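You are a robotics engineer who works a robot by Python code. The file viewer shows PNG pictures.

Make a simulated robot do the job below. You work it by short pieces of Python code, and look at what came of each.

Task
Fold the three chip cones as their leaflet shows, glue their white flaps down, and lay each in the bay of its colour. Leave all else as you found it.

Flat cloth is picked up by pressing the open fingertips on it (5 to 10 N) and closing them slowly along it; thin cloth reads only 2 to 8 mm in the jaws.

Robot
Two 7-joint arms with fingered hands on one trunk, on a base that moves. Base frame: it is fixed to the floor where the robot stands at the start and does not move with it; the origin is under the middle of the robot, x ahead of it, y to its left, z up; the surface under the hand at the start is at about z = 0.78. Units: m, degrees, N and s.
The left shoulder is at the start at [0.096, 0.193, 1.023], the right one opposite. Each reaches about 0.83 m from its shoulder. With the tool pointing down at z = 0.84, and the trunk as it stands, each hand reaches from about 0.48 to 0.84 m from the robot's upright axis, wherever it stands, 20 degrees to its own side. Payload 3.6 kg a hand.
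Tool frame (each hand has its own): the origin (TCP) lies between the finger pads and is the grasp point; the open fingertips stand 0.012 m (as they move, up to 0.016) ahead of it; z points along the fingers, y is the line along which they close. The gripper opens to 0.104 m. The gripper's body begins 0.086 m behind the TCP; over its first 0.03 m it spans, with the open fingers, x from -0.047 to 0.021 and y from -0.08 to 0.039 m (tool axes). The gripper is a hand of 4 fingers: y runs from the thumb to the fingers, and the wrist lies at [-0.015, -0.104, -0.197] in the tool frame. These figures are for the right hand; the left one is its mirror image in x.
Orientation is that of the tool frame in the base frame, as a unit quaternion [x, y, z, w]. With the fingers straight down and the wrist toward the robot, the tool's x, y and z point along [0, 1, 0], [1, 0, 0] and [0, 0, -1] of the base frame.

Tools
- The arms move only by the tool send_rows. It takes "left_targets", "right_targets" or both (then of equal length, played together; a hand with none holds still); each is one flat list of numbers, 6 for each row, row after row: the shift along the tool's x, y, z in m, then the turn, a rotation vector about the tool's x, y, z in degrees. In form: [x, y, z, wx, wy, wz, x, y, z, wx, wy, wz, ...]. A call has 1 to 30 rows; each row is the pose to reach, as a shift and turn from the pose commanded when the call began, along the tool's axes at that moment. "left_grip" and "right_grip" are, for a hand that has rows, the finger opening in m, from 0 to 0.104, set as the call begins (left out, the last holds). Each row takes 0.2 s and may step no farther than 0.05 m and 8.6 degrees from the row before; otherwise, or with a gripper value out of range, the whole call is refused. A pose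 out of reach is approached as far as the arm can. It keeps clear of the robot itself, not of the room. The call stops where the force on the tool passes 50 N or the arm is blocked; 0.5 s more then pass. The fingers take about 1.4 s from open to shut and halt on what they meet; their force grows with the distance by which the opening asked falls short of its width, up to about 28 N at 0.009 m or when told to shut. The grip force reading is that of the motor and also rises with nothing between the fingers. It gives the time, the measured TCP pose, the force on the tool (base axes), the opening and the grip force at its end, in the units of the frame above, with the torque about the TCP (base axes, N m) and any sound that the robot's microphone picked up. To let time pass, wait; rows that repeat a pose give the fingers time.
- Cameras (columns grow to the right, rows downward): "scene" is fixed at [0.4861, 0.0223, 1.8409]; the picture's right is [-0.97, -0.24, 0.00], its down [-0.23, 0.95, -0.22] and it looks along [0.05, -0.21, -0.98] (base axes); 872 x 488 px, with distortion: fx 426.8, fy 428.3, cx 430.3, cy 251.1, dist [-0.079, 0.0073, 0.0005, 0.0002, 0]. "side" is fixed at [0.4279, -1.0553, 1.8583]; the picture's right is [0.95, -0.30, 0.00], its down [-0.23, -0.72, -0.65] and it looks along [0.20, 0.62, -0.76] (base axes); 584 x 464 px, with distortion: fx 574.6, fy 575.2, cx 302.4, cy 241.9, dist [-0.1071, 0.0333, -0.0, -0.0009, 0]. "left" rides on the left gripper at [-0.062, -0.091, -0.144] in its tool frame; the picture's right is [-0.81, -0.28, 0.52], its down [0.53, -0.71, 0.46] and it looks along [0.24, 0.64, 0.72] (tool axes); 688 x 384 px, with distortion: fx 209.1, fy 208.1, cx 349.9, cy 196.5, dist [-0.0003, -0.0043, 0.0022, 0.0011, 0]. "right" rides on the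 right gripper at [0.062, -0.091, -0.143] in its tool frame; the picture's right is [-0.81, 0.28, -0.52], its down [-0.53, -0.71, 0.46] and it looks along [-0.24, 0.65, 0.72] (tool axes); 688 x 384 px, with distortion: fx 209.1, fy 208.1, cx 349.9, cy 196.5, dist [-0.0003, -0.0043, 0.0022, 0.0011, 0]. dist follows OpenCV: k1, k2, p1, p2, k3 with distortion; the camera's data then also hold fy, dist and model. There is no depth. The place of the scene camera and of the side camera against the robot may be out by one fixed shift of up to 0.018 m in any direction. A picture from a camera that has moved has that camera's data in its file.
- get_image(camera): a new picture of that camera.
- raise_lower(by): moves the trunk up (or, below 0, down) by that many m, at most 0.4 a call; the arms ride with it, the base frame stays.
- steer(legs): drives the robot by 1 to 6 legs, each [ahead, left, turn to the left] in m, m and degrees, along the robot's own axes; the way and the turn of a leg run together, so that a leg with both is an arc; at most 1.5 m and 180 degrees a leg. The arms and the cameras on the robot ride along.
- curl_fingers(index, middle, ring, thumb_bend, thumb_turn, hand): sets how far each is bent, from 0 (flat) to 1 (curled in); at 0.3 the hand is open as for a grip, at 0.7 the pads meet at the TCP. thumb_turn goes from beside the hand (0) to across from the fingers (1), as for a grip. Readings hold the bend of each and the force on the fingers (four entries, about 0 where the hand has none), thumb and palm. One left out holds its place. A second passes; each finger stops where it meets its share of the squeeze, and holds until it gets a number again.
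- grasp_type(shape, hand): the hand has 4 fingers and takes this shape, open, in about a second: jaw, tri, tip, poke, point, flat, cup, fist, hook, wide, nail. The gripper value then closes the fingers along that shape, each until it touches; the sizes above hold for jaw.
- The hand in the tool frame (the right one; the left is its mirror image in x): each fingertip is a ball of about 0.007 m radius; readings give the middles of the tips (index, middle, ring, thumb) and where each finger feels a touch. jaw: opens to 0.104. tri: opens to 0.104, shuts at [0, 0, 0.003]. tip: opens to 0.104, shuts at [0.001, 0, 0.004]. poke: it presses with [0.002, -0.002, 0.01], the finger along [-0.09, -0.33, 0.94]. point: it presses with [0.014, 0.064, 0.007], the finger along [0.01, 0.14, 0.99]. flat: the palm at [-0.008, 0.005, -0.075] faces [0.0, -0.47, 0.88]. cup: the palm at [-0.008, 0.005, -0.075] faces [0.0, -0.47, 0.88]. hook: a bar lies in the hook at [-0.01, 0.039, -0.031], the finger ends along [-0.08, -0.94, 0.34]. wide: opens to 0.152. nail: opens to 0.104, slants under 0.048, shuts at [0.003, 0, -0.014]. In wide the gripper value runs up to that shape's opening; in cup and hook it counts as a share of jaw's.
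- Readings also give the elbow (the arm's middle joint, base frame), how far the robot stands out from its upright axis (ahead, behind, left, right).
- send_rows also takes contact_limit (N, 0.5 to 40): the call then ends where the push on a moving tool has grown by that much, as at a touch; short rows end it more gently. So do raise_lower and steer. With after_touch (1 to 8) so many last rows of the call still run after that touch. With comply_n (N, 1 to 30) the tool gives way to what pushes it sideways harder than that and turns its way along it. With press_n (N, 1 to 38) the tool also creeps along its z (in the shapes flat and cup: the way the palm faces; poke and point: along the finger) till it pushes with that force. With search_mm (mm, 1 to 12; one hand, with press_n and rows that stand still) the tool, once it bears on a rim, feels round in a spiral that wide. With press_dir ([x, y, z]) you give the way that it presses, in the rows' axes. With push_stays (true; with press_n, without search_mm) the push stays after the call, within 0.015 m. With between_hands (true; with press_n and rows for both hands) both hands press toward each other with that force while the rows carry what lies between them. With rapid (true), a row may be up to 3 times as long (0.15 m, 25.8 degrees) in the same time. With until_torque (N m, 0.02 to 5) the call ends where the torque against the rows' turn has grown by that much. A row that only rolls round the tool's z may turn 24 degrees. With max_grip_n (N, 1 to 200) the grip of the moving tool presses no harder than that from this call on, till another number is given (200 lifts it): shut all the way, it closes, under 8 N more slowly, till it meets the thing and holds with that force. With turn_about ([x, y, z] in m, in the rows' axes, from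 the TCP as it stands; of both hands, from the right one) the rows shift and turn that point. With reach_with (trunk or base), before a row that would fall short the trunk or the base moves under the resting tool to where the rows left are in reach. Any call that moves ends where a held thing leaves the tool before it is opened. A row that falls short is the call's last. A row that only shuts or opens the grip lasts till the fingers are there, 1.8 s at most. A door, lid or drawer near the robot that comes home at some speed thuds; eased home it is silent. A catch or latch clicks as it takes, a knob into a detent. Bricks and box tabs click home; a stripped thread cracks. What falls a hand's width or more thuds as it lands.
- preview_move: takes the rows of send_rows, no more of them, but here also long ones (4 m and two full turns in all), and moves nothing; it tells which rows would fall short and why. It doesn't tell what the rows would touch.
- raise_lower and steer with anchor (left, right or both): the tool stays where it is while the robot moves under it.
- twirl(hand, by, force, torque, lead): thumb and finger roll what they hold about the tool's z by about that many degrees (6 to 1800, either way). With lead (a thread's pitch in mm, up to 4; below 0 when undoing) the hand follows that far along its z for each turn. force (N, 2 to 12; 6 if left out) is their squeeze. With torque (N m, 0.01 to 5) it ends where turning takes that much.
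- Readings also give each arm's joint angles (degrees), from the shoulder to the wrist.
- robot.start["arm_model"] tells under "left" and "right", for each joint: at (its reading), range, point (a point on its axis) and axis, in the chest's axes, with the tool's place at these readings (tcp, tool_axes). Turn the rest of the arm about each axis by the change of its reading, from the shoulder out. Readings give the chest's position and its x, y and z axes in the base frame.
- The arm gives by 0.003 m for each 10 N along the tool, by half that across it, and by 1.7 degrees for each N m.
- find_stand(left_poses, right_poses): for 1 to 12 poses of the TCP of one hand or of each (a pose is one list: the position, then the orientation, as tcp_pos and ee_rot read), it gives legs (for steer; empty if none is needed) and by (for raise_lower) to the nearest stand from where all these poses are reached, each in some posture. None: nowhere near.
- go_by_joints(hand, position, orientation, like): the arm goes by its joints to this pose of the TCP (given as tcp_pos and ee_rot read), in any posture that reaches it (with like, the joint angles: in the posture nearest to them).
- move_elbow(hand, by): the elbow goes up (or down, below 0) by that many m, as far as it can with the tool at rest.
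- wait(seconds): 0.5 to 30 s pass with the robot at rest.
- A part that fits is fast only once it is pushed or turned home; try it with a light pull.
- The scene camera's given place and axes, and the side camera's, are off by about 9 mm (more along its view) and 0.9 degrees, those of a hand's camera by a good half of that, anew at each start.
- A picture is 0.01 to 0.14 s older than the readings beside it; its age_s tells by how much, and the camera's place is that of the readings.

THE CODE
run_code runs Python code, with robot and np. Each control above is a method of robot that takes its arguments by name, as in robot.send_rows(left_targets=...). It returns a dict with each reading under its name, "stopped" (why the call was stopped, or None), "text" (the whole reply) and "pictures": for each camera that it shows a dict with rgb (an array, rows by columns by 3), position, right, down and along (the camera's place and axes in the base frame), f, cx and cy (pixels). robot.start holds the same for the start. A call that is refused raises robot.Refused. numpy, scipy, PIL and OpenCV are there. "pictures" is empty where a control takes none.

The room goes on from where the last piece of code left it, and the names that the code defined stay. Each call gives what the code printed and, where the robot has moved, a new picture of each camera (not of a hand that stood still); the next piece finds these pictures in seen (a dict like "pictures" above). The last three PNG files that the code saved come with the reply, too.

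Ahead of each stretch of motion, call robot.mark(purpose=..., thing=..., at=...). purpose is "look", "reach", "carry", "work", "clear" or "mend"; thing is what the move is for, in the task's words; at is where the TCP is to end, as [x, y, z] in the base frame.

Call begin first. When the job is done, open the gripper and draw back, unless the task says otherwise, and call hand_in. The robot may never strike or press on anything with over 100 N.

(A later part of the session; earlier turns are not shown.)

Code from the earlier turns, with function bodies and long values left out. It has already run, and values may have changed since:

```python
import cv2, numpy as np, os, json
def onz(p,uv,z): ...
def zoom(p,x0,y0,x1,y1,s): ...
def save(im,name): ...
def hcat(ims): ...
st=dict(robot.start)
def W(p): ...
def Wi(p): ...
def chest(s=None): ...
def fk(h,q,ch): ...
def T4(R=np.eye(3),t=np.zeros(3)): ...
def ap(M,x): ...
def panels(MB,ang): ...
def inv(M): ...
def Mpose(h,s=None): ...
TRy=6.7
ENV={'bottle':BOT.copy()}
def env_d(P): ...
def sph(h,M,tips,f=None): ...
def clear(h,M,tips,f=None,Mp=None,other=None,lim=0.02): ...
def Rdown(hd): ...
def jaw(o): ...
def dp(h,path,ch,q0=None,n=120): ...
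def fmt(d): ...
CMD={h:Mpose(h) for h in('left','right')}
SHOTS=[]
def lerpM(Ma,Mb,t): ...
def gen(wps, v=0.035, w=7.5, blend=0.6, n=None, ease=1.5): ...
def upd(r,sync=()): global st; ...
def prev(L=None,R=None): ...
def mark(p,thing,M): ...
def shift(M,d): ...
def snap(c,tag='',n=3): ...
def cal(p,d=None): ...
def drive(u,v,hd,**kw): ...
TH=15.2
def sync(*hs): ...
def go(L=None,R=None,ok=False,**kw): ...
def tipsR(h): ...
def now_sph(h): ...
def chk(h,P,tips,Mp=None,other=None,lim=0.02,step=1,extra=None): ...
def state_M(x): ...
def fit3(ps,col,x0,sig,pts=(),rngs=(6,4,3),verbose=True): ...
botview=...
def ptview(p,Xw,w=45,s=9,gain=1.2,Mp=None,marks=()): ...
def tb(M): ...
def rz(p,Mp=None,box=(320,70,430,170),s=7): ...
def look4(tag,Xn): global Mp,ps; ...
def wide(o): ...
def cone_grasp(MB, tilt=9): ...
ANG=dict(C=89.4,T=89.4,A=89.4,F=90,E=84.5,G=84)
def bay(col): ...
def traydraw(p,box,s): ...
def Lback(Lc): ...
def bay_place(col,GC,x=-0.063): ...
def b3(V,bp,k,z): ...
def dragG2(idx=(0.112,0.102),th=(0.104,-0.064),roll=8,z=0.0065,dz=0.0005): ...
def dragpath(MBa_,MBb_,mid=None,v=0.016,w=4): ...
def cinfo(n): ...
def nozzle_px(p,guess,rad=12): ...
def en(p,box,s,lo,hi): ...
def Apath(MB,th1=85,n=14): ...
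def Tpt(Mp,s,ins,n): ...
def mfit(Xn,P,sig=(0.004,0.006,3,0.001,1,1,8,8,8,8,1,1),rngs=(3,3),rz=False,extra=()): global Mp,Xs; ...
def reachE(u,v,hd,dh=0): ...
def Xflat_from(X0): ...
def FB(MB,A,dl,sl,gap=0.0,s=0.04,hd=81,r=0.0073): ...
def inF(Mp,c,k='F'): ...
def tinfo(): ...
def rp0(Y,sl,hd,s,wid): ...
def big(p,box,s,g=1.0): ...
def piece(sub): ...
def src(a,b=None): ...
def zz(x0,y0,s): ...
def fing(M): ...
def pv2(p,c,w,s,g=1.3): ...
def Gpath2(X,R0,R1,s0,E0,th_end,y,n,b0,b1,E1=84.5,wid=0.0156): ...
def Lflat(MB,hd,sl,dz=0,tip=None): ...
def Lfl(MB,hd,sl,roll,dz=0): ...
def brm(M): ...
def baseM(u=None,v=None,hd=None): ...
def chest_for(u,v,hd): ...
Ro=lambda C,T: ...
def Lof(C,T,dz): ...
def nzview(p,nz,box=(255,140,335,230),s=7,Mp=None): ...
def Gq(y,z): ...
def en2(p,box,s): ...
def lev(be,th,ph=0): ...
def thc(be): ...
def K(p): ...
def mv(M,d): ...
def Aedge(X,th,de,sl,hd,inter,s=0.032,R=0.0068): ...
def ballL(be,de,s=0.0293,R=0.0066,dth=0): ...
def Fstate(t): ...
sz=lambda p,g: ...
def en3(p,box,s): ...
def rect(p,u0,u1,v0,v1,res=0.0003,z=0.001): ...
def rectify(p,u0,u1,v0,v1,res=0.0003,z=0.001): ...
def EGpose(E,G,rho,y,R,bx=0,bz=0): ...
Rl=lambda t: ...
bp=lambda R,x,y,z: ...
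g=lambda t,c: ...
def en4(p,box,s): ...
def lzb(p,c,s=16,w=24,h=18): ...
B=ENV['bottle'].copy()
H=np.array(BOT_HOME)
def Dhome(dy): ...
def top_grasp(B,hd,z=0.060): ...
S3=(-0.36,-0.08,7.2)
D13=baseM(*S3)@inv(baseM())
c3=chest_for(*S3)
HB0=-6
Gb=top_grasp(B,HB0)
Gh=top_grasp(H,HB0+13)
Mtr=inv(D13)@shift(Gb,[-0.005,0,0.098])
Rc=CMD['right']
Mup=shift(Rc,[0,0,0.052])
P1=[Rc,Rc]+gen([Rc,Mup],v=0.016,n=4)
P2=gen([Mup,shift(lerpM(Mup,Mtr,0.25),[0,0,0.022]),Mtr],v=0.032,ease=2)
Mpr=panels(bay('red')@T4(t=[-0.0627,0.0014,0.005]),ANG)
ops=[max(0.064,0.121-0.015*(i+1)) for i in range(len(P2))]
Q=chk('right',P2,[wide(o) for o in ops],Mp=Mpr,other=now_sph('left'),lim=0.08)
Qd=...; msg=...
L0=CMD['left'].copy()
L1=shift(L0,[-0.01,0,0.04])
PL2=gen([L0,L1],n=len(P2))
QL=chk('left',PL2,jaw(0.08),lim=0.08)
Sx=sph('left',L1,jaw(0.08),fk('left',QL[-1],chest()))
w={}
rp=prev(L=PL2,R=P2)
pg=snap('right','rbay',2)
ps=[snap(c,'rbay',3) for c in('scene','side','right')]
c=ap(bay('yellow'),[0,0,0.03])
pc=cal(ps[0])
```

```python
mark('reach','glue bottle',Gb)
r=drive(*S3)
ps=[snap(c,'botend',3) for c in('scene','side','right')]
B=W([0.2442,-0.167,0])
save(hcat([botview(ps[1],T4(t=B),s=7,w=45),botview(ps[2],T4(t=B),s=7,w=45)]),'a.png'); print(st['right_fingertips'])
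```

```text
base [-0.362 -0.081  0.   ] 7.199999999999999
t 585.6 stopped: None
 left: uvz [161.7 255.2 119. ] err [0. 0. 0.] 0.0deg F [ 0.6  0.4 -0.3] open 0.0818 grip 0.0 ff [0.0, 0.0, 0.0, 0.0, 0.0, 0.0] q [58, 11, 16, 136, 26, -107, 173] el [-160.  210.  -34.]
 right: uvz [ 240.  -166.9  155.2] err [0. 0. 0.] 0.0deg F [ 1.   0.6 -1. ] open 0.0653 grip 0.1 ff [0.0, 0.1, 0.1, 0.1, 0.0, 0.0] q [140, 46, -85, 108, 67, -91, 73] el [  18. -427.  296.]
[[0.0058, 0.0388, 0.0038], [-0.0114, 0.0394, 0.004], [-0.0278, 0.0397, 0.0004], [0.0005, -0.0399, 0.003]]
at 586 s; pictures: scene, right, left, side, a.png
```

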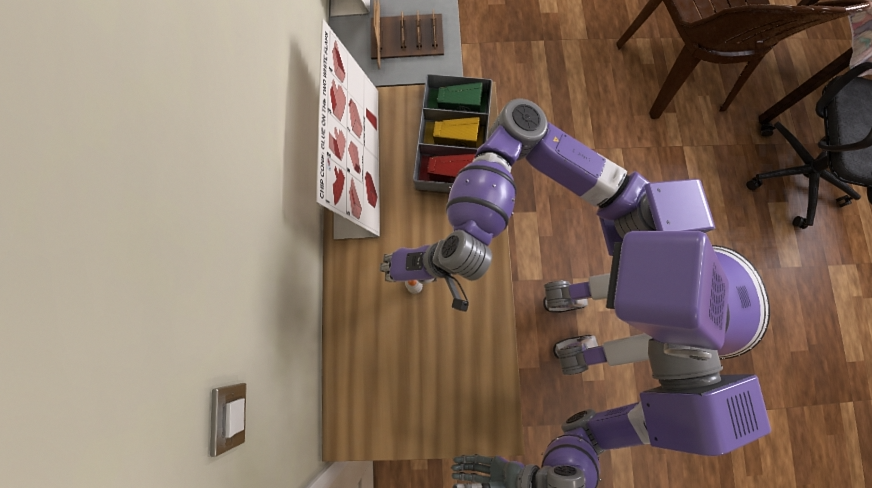

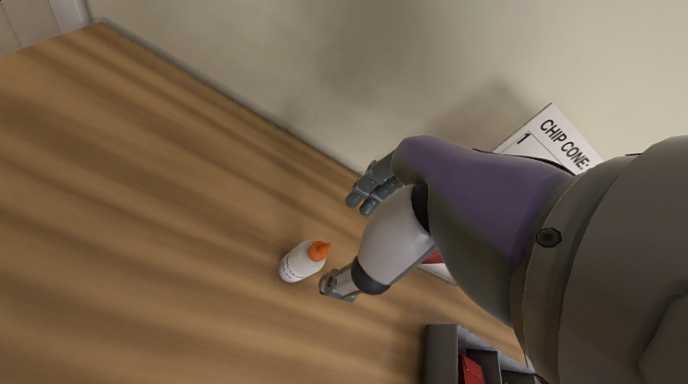

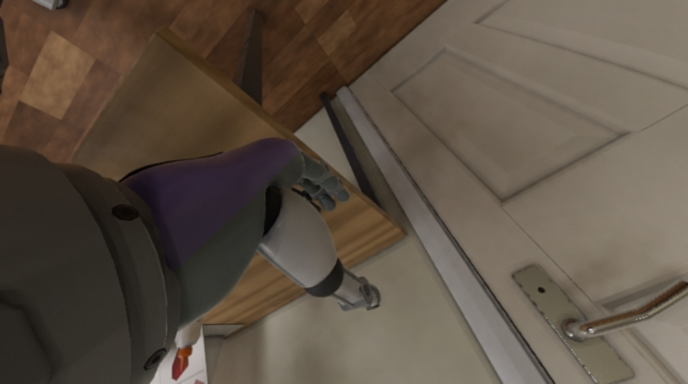

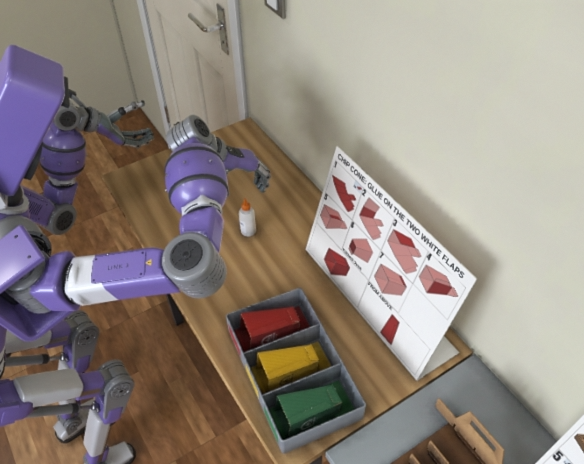

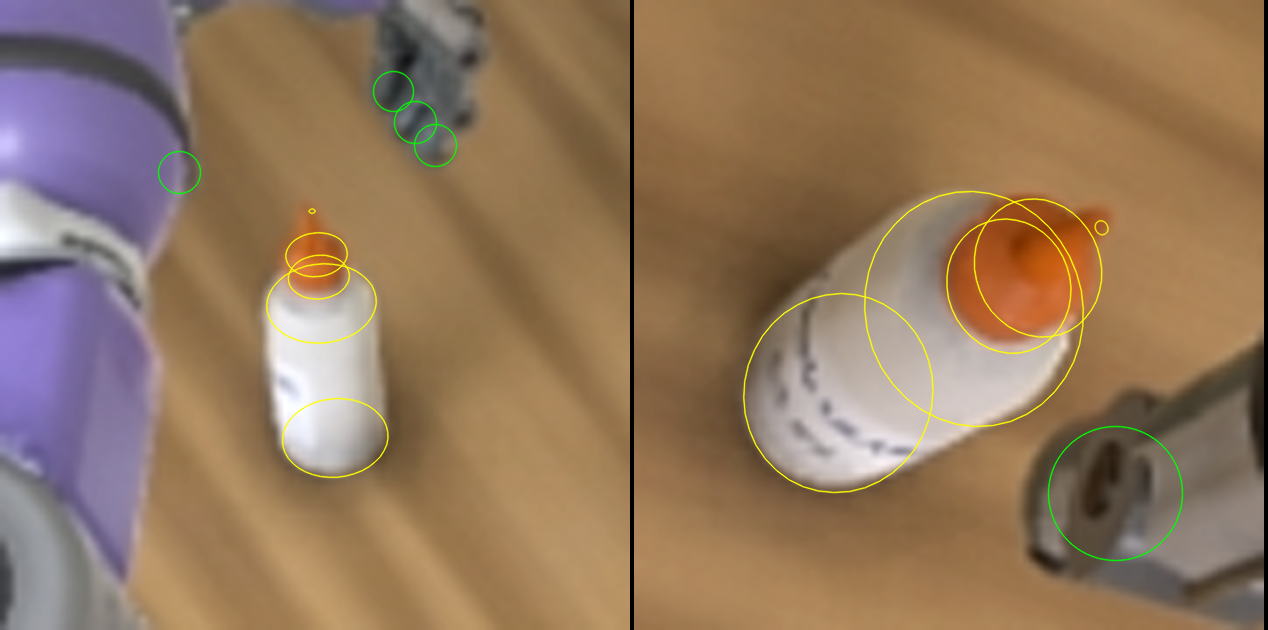

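```python
Gb=top_grasp(B,HB0,0.058)
P=gen([CMD['right'],shift(Gb,[0,0,0.06]),Gb],v=0.018); prev(R=P)
mark('reach','glue bottle',Gb)
r=go(R=P)
r=go(R=[Gb]*7,right_grip=0.0,max_grip_n=7)
print(np.array(st['right_fingertips']).round(4), ap(inv(Mpose('right')),B+[0,0,0.058]).round(4))
ps=[snap(c,'botgrip',3) for c in('scene','side','right')]
save(hcat([botview(ps[1],T4(t=B),s=7,w=45),cv2.resize(botview(ps[2],T4(t=B),s=4,w=70),(630,630))]),'a.png')
```

```text
preview: every row is in reach
right fingertips at the last pose, as now bent (base frame): [[0.626, -0.082, 0.834], [0.628, -0.099, 0.834], [0.632, -0.116, 0.838], [0.549, -0.101, 0.836]]
t 587.4 stopped: None
 right: uvz [ 244.6 -165.4   57.8] err [ 0.1 -0.4 -0.2] 0.4deg F [ 0.3 -0.2 -0.4] open 0.0653 grip 0.2 ff [0.1, 0.1, 0.0, 0.1, 0.1, 0.1] q [129, 47, -90, 110, 56, -84, 79] el [  20. -430.  250.]
  right joints allow a turn about the tool's z of: [130.0, -170.0]
t 590.3 stopped: None
 right: uvz [ 244.6 -165.4   57.8] err [ 0.1 -0.4 -0.2] 0.4deg F [-0.4 -0.4  0.7] open 0.0297 grip 4.7 ff [2.7, 2.0, 0.0, 0.0, 5.0, 0.0] q [129, 47, -90, 110, 56, -84, 79] el [  20. -430.  250.]
  left_mean force: [0.12, -0.03, 0.01] | right_mean force: [0.02, 0.04, 0.11] | right_touch: [[0.0038, 0.0155, 0.0036], [-0.0095, 0.0152, 0.004], -, [-0.0016, -0.0203, 0.0028]] | right joints allow a turn about the tool's z of: [130.0, -170.0]
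[[ 0.0062  0.0215  0.0038]
 [-0.0112  0.0207  0.0036]
 [-0.0268  0.0154  0.    ]
 [-0.0002 -0.0253  0.0031]] [-0.0017 -0.0002 -0.0002]
at 590 s; pictures: scene, right, left, side, a.png
```

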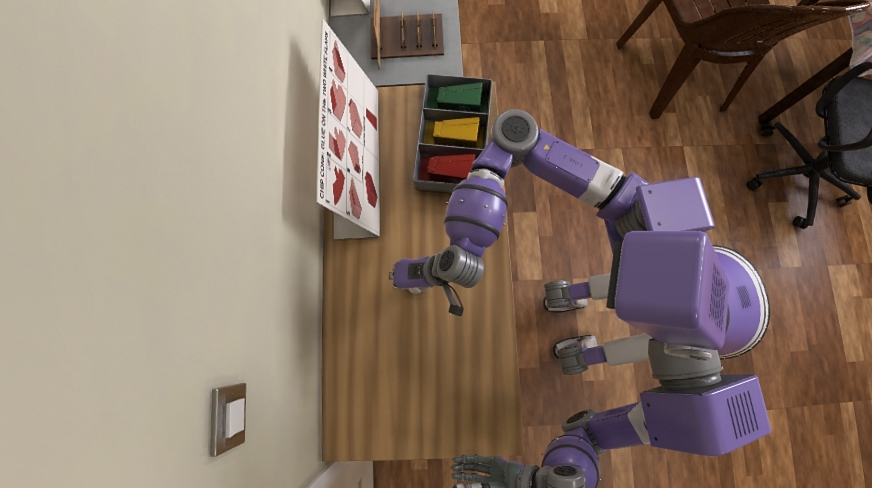

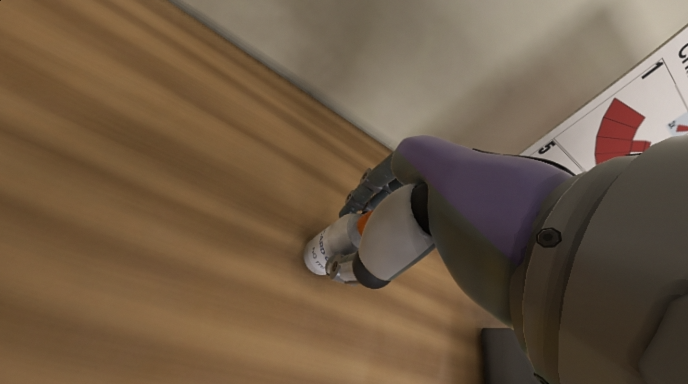

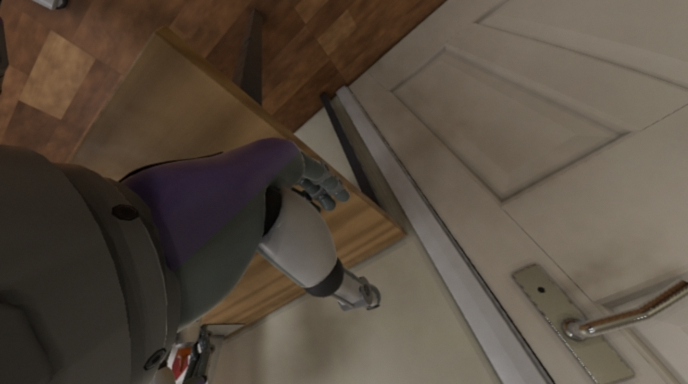

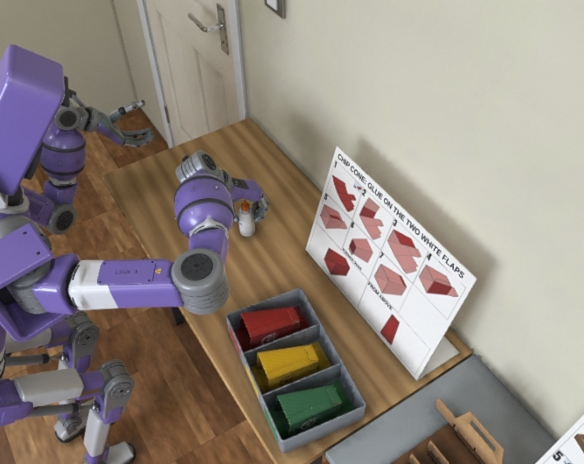

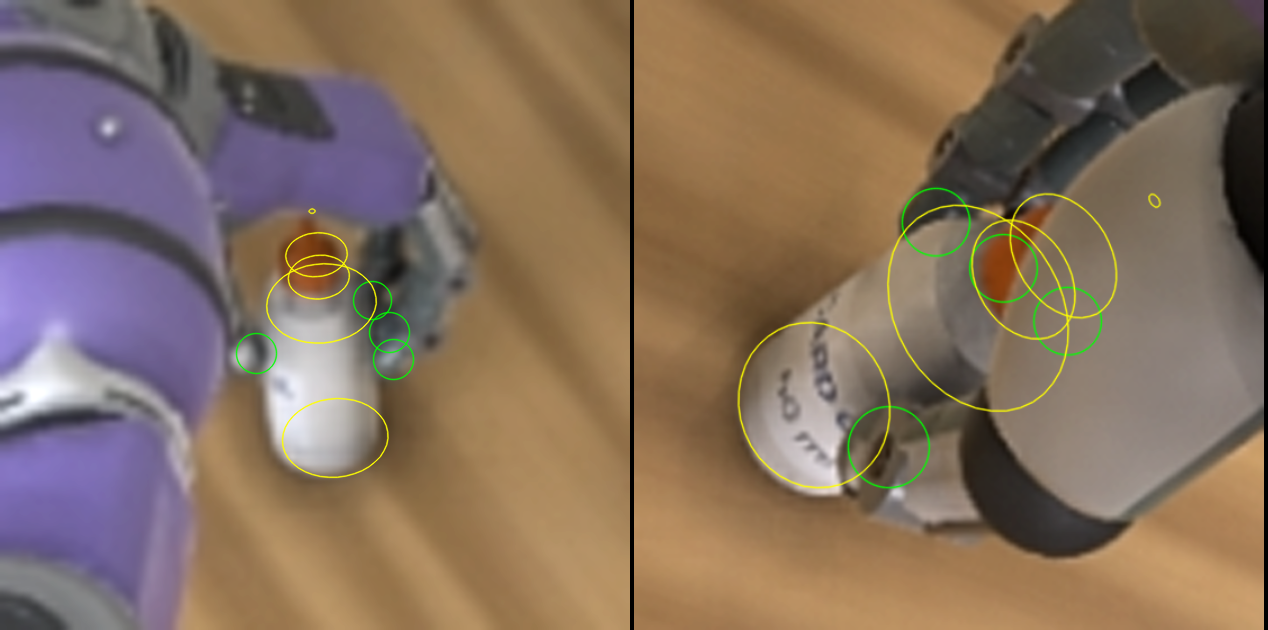

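```python
ENV['bottle']=None
Rh=Rdown(HB0+13); Gh=T4(Rh,H+[0,0,0.058]-Rh@np.array([-0.0025,-0.0015,0]))
Rc=CMD['right']
P=[Rc]+gen([Rc,shift(lerpM(Rc,Gh,0.03),[0,0,0.024]),shift(lerpM(Rc,Gh,0.5),[0,0,0.036]),shift(lerpM(Rc,Gh,0.97),[0,0,0.024]),shift(Gh,[0,0,0.005])],v=0.02,ease=2.5)
chk('right',P,tipsR('right'),lim=0.1); rp=prev(R=P+[Gh]); assert 'every row' in rp['text']
mark('carry','glue bottle',Gh)
r=go(R=P)
print(st['right_wrist_force'])
r=go(R=[shift(Gh,[0,0,z]) for z in (0.002,-0.001,-0.003,-0.005)],contact_limit=2,ok=True)
ps=[snap(c,'bothome',3) for c in('scene','side','right')]
save(hcat([botview(ps[1],T4(t=H),s=7,w=45),cv2.resize(botview(ps[2],T4(t=H),s=4,w=70),(630,630))]),'a.png')
```

```text
right 15 rows margin 32 maxstep 7 (array([129.,  47., -90., 111.,  56., -83.,  79.]), array([125.,  17., -80.,  54.,  59., -67.,  41.]))
    table:47(idx7@0) wall:31(mid3@14)
preview: every row is in reach
right fingertips at the last pose, as now bent (base frame): [[0.73, 0.051, 0.835], [0.736, 0.035, 0.834], [0.737, 0.017, 0.838], [0.689, 0.028, 0.836]]
t 594.1 stopped: None
 right: uvz [396.8 -69.5  64.6] err [-2.6  1.   1.6] 0.1deg F [ 0.4  0.2 -0.5] open 0.029 grip 7.5 ff [4.5, 2.9, 0.0, 0.0, 6.9, 0.0] q [128, 17, -87, 55, 65, -65, 43] el [  73. -279.  245.]
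  right_touch: [[0.0039, 0.016, 0.0035], [-0.0074, 0.0158, 0.0047], -, [-0.0008, -0.0207, 0.0031]] | right joints allow a turn about the tool's z of: [50.0, -50.0]
[0.3, 0.3, -0.5]
t 595.4 stopped: stopped in row 4 (right hand): the force on the tool changed by as much as was asked; the commanded pose now lies on the row's line, as far along as the tool got
 right: uvz [397.7 -69.8  57.8] err [-1.7  0.8  4.8] 0.1deg F [0.8 0.5 0.4] open 0.0296 grip 6.8 ff [4.5, 3.0, 0.0, 0.0, 7.0, 0.0] q [127, 17, -87, 55, 64, -64, 43] el [  72. -281.  242.]
  right_touch: [[0.0037, 0.0166, 0.0038], [-0.0085, 0.016, 0.0041], -, [0.0002, -0.0203, 0.0029]] | right joints allow a turn about the tool's z of: [40.0, -50.0] | stopped in row 4 (right hand): the force on the tool changed by as much as was asked; the commanded pose now lies on the row's line, as far along as the tool got
at 595 s; pictures: scene, right, side, a.png
```

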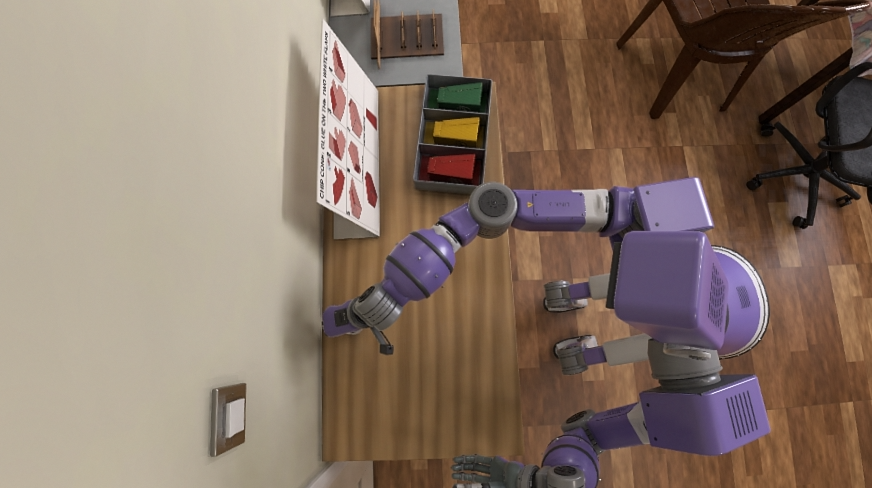

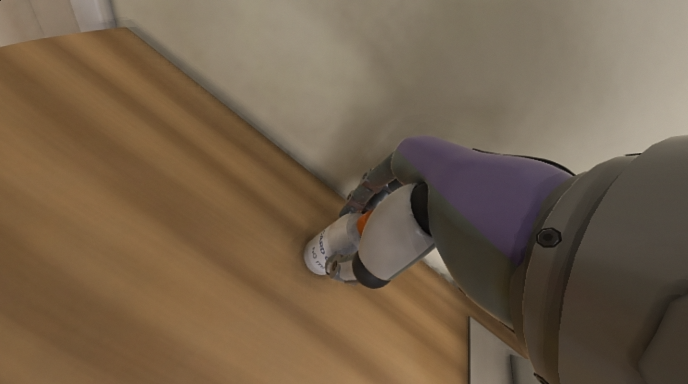

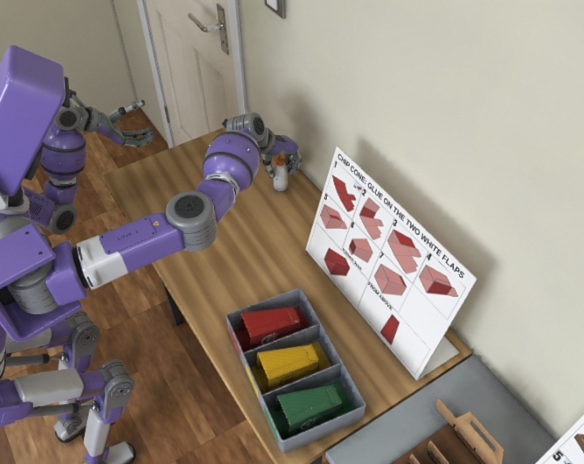

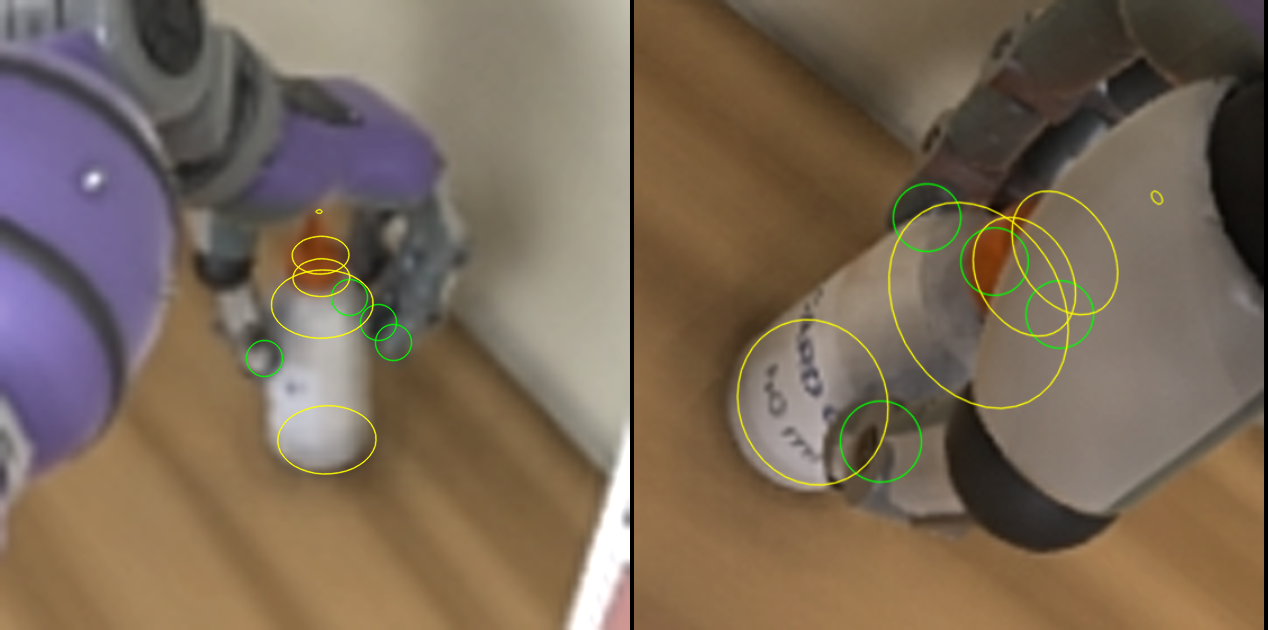

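```python
sync('right'); ENV['bottle']=H.copy()
Rc=CMD['right']; Mend=shift(Rc,[-0.22,-0.05,0.125])
P=[Rc]*3+gen([Rc,shift(Rc,[0,0,0.045]),shift(Rc,[-0.002,0,0.10]),shift(Rc,[-0.07,-0.015,0.122]),Mend],v=0.024,ease=2)
chk('right',P[3:],wide(0.062),other=now_sph('left'),lim=0.08); rp=prev(R=P); assert 'every row' in rp['text']
print([fmt({k:v for k,v in clear('right',M,wide(0.062),lim=0.03).items() if k=='bottle'}) for M in P])
mark('clear','glue bottle',Mend)
r=go(R=P,right_grip=0.062,max_grip_n=200)
r=upd(robot.wait(seconds=1))
ps=[snap(c,'final',4) for c in('scene','side','right')]
s0c=SHOTS[0]; s0s=SHOTS[1]
save(np.vstack([hcat([ptview(s0s,H+[0,0,0.05],25,10,gain=1.0),ptview(ps[1],H+[0,0,0.05],25,10,gain=1.0)]),hcat([ptview(s0c,H+[0,0,0.05],25,10,gain=1.0),ptview(ps[0],H+[0,0,0.05],25,10,gain=1.0)])]),'a.png')
c=ap(bay('yellow'),[0,0,0.03]); save(hcat([ptview(ps[0],c,70,6),ptview(ps[1],c,90,5)]),'b.png')
save(np.vstack([hcat([np.clip(s0c['rgb'],0,255).astype(np.uint8),np.clip(ps[0]['rgb'],0,255).astype(np.uint8)]),hcat([np.pad(np.clip(s0s['rgb'],0,255).astype(np.uint8),((0,0),(0,288),(0,0))),np.pad(np.clip(ps[1]['rgb'],0,255).astype(np.uint8),((0,0),(0,288),(0,0)))])]),'c.png')
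```

```text
right 16 rows margin 23 maxstep 8 (array([128.,  17., -87.,  55.,  65., -65.,  43.]), array([147.,  45., -85., 117.,  76., -89.,  72.]))
    table:53(mid7@0) wall:23(ring4@0) bottle:7(palm@0)
preview: every row is in reach
right fingertips at the last pose, as now bent (base frame): [[0.53, -0.056, 0.959], [0.537, -0.071, 0.959], [0.538, -0.089, 0.963], [0.49, -0.079, 0.96]]
['bottle:3(palm)', 'bottle:3(palm)', 'bottle:3(palm)', 'bottle:7(palm)', 'bottle:13(mid7)', 'bottle:21(mid7)', 'bottle:22(mid7)', '', '', '', '', '', '', '', '', '', '', '', '']
t 600.7 stopped: None
 right: uvz [ 177.7 -121.   184.1] err [ 0.1 -1.2  1.3] 0.0deg F [-0.  -0.1 -0.9] open 0.0634 grip 0.1 ff [0.0, 0.1, 0.0, 0.0, 0.0, 0.1] q [142, 44, -80, 117, 74, -92, 71] el [  18. -423.  306.]
  right joints allow a turn about the tool's z of: [140.0, -200.0]
box (np.int64(255), np.int64(147), np.int64(305), np.int64(197))
box (np.int64(255), np.int64(147), np.int64(305), np.int64(197))
box (np.int64(324), np.int64(300), np.int64(374), np.int64(350))
box (np.int64(324), np.int64(300), np.int64(374), np.int64(350))
box (np.int64(384), np.int64(63), np.int64(524), np.int64(203))
box (np.int64(200), np.int64(275), np.int64(380), np.int64(455))
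at 602 s; pictures: scene, right, side, a.png, b.png, c.png
```

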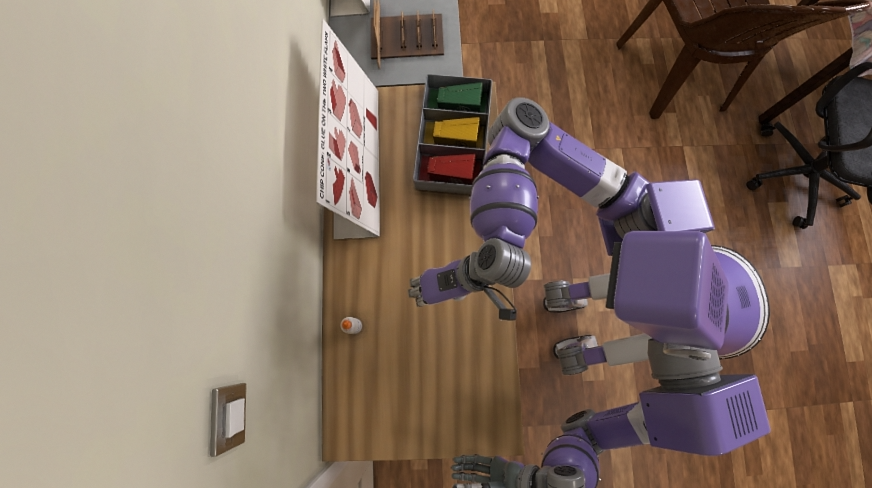

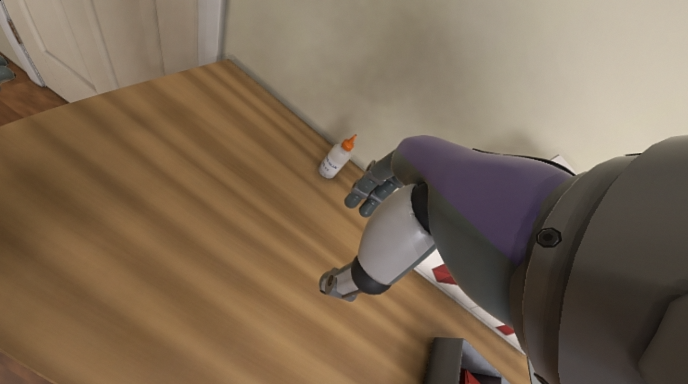

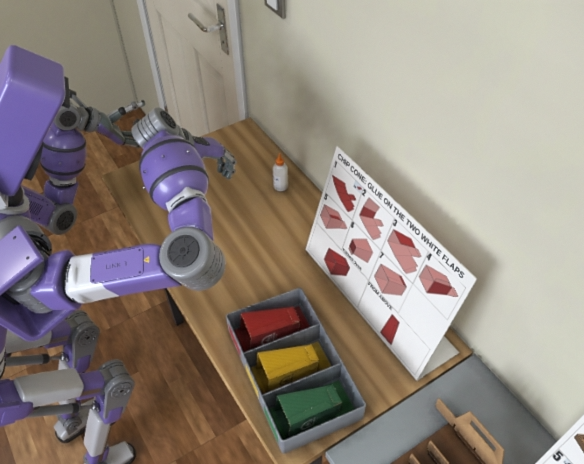

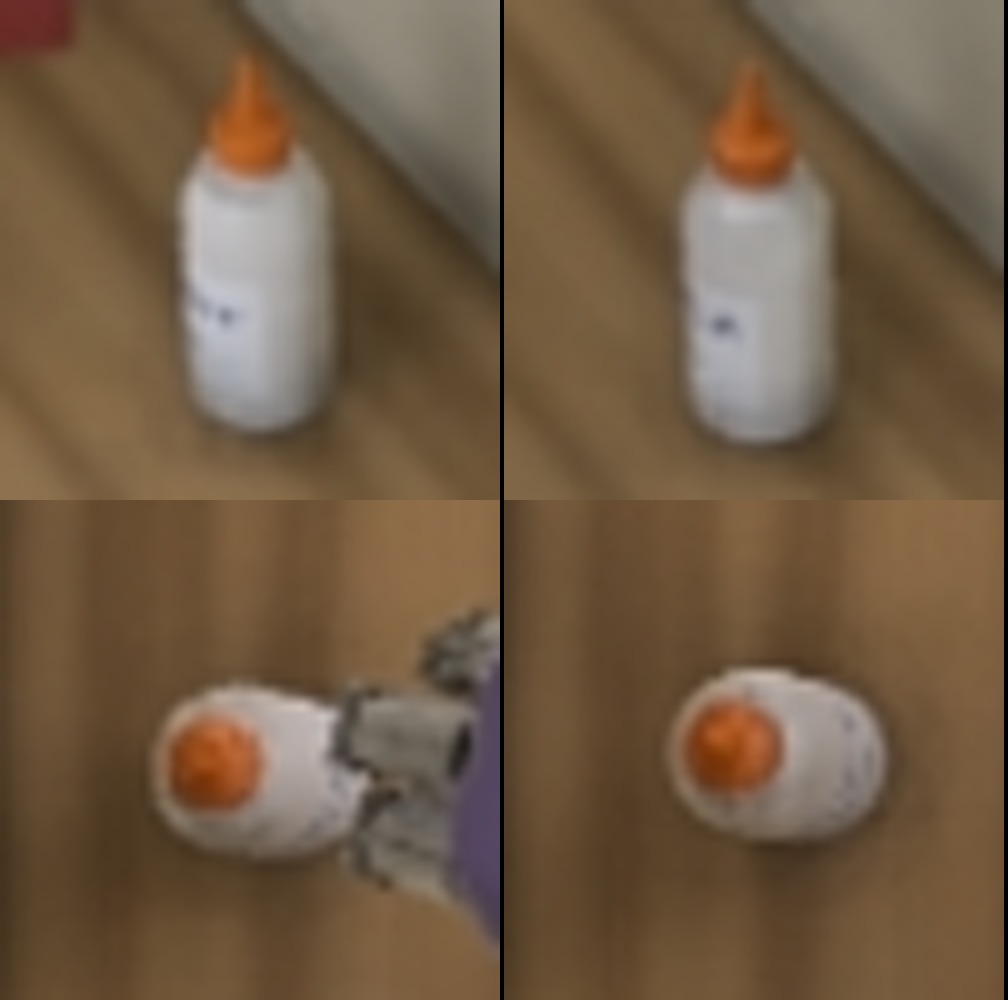

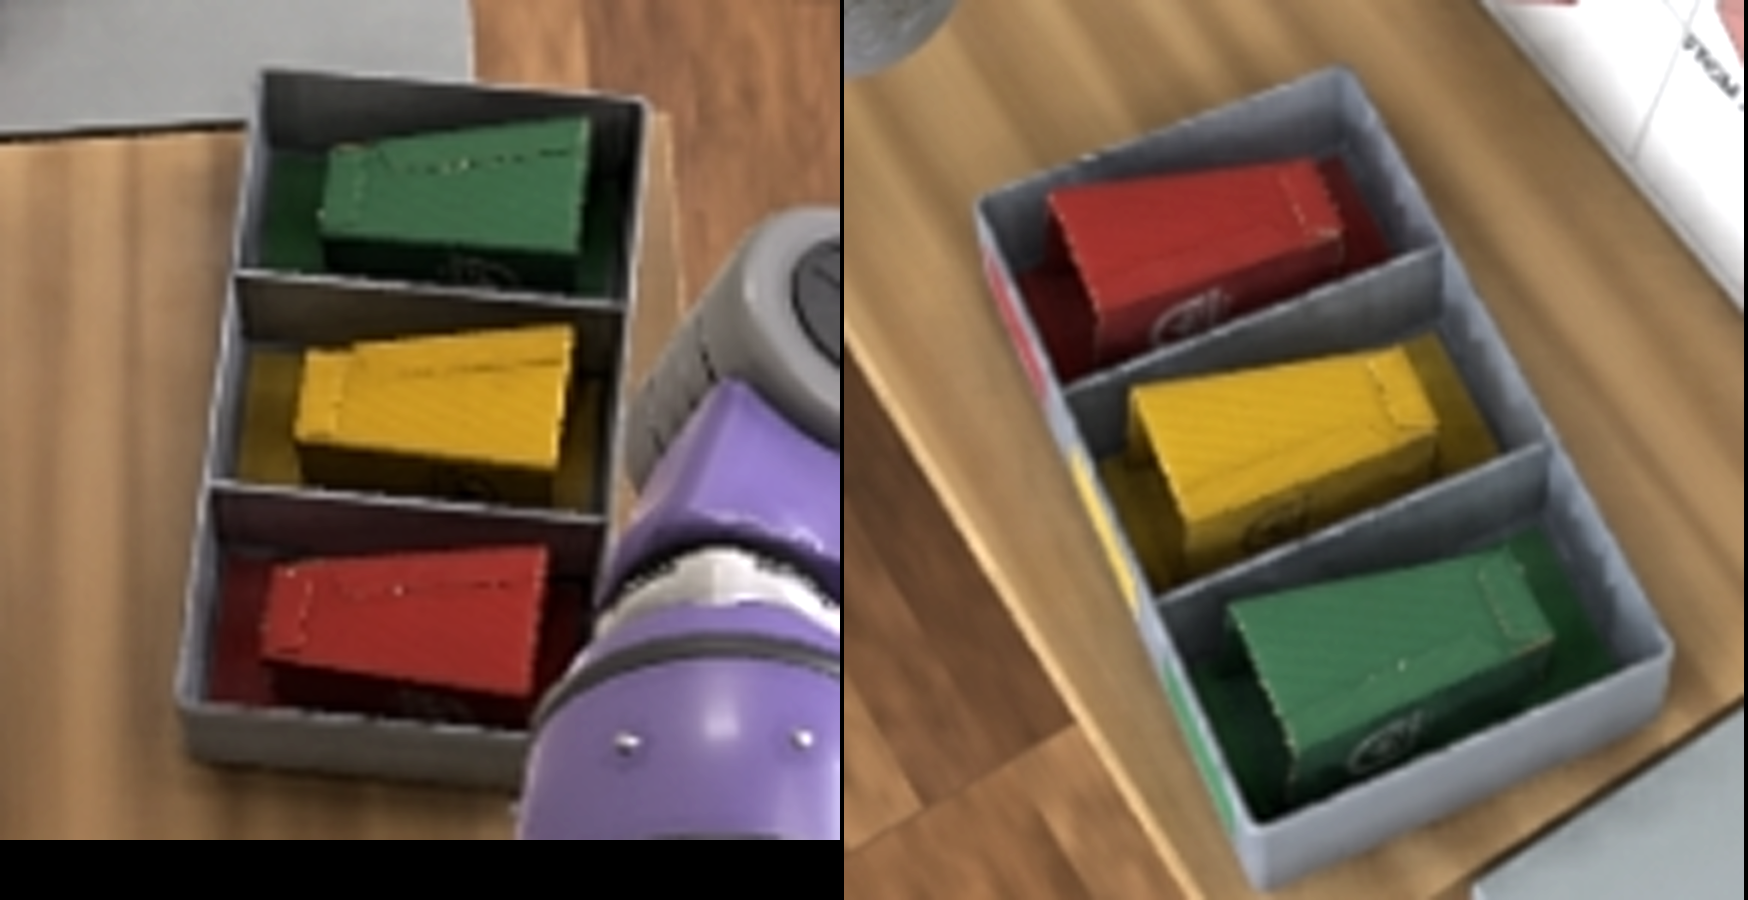

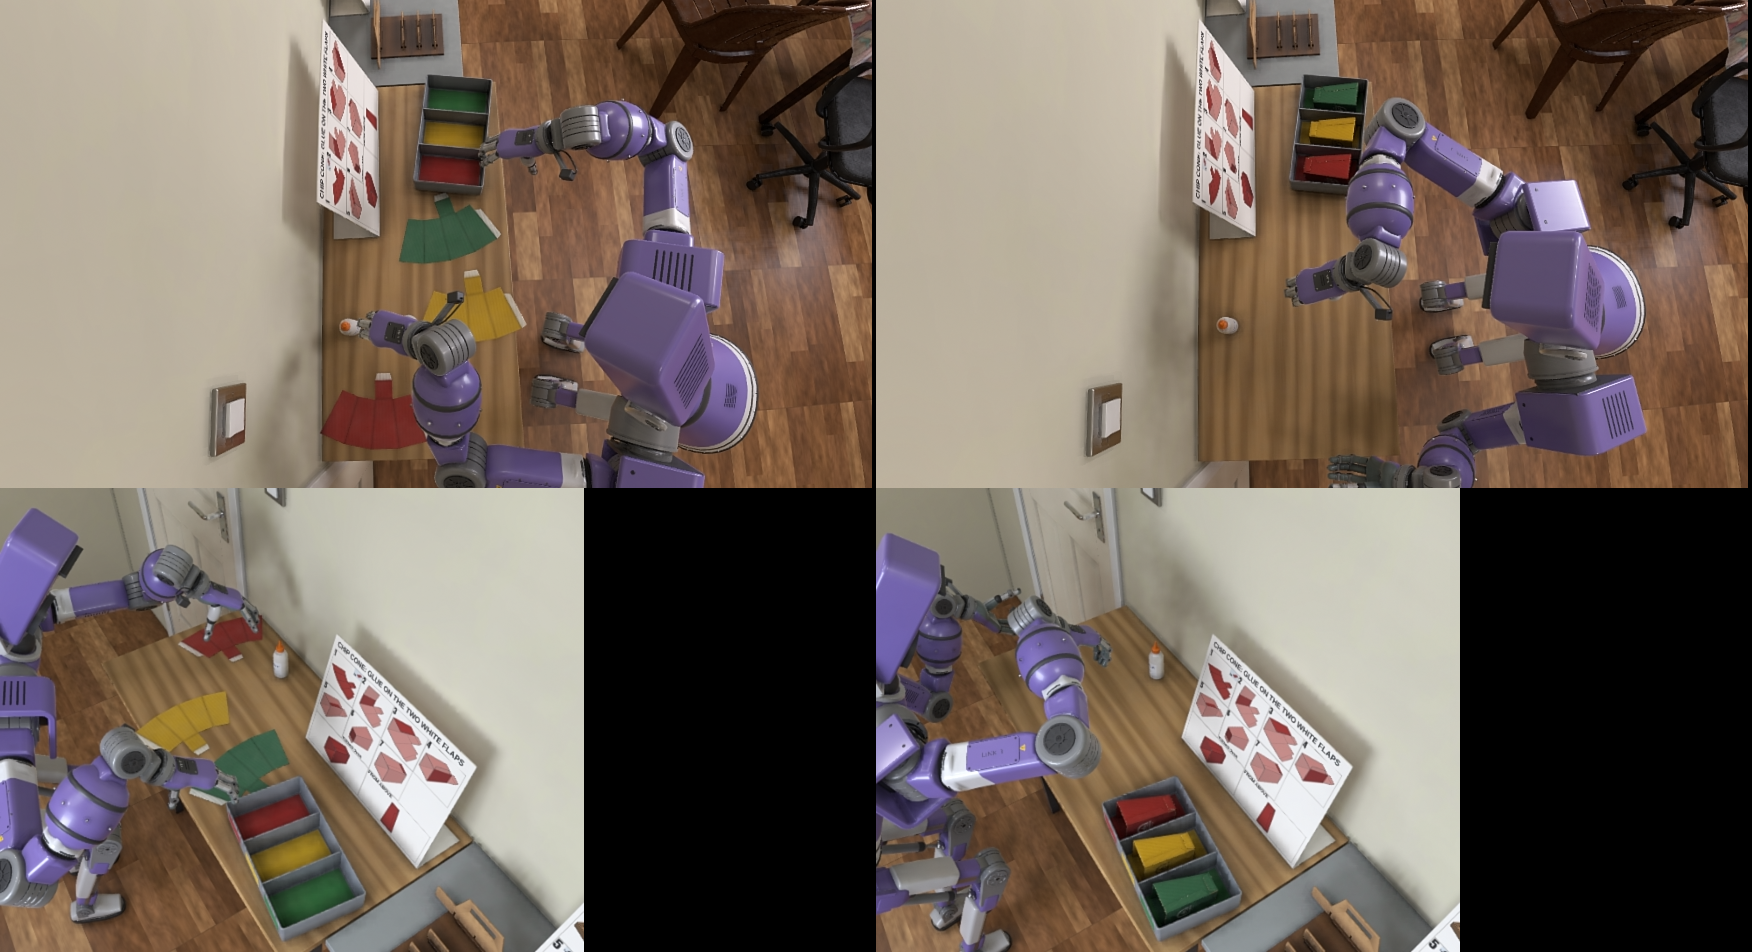

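```python
pr_=[p for p in SHOTS if p['tag']=='rbay' and p['cam']=='right'][0]
pp=[ps[0],ps[1],pr_]
ims=[];ims2=[]
for col,x0,y0 in (('red',-0.0627,0.0014),('yellow',-0.065,0.0014),('green',-0.0634,-0.0024)):
    M0=bay(col)@T4(t=[x0,y0,0.006]); u,v,z=Wi(M0[:3,3])
    Xn=np.array([u,v,TRy-TH,z,0,0,89.4,89.4,89.4,90,84.5,88])
    Xf=fit3(pp,col,Xn,(.004,.004,3,.001,.5,.5,4,4,4,4,2,2),rngs=(4,3,2)); Mq=state_M(Xf); c=ap(Mq['B'],[0.06,0,0.04])
    ims.append(np.vstack([ptview(ps[0],c,32,9),ptview(ps[0],c,32,9,Mp=Mq)])); ims2.append(np.vstack([ptview(ps[1],c,48,6),ptview(ps[1],c,48,6,Mp=Mq)]))
save(hcat(ims),'a.png'); save(hcat(ims2),'b.png')
print(st['left_finger forces'],st['right_finger forces'],st['left_opening'],st['right_opening'])
```

```text
fit n 125 u,v,z mm [  78.7 -447.6    5.9] hd,pitch,roll [-9.5 -0.   0. ] {'C': 90.2, 'T': 89.2, 'A': 89.7, 'F': 90.0, 'E': 84.6, 'G': 88.0}
box (np.int64(419), np.int64(135), np.int64(483), np.int64(199))
box (np.int64(419), np.int64(135), np.int64(483), np.int64(199))
box (np.int64(222), np.int64(274), np.int64(318), np.int64(370))
box (np.int64(222), np.int64(274), np.int64(318), np.int64(370))
fit n 126 u,v,z mm [  60.8 -547.2    5.9] hd,pitch,roll [-9.5 -0.   0. ] {'C': 90.7, 'T': 87.3, 'A': 89.6, 'F': 90.1, 'E': 84.6, 'G': 88.0}
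box (np.int64(424), np.int64(99), np.int64(488), np.int64(163))
box (np.int64(424), np.int64(99), np.int64(488), np.int64(163))
box (np.int64(239), np.int64(314), np.int64(335), np.int64(410))
box (np.int64(239), np.int64(314), np.int64(335), np.int64(410))
fit n 184 u,v,z mm [  46.7 -650.4    5.7] hd,pitch,roll [-8.9  0.  -0. ] {'C': 88.1, 'T': 87.8, 'A': 91.3, 'F': 90.2, 'E': 83.9, 'G': 87.9}
box (np.int64(427), np.int64(64), np.int64(491), np.int64(128))
box (np.int64(427), np.int64(64), np.int64(491), np.int64(128))
box (np.int64(261), np.int64(357), np.int64(357), np.int64(453))
box (np.int64(261), np.int64(357), np.int64(357), np.int64(453))
[0.0, 0.1, 0.0, 0.1, 0.1, 0.0] [0.0, 0.0, 0.1, 0.0, 0.1, 0.0] 0.0818 0.0634
at 602 s; pictures: a.png, b.png
```

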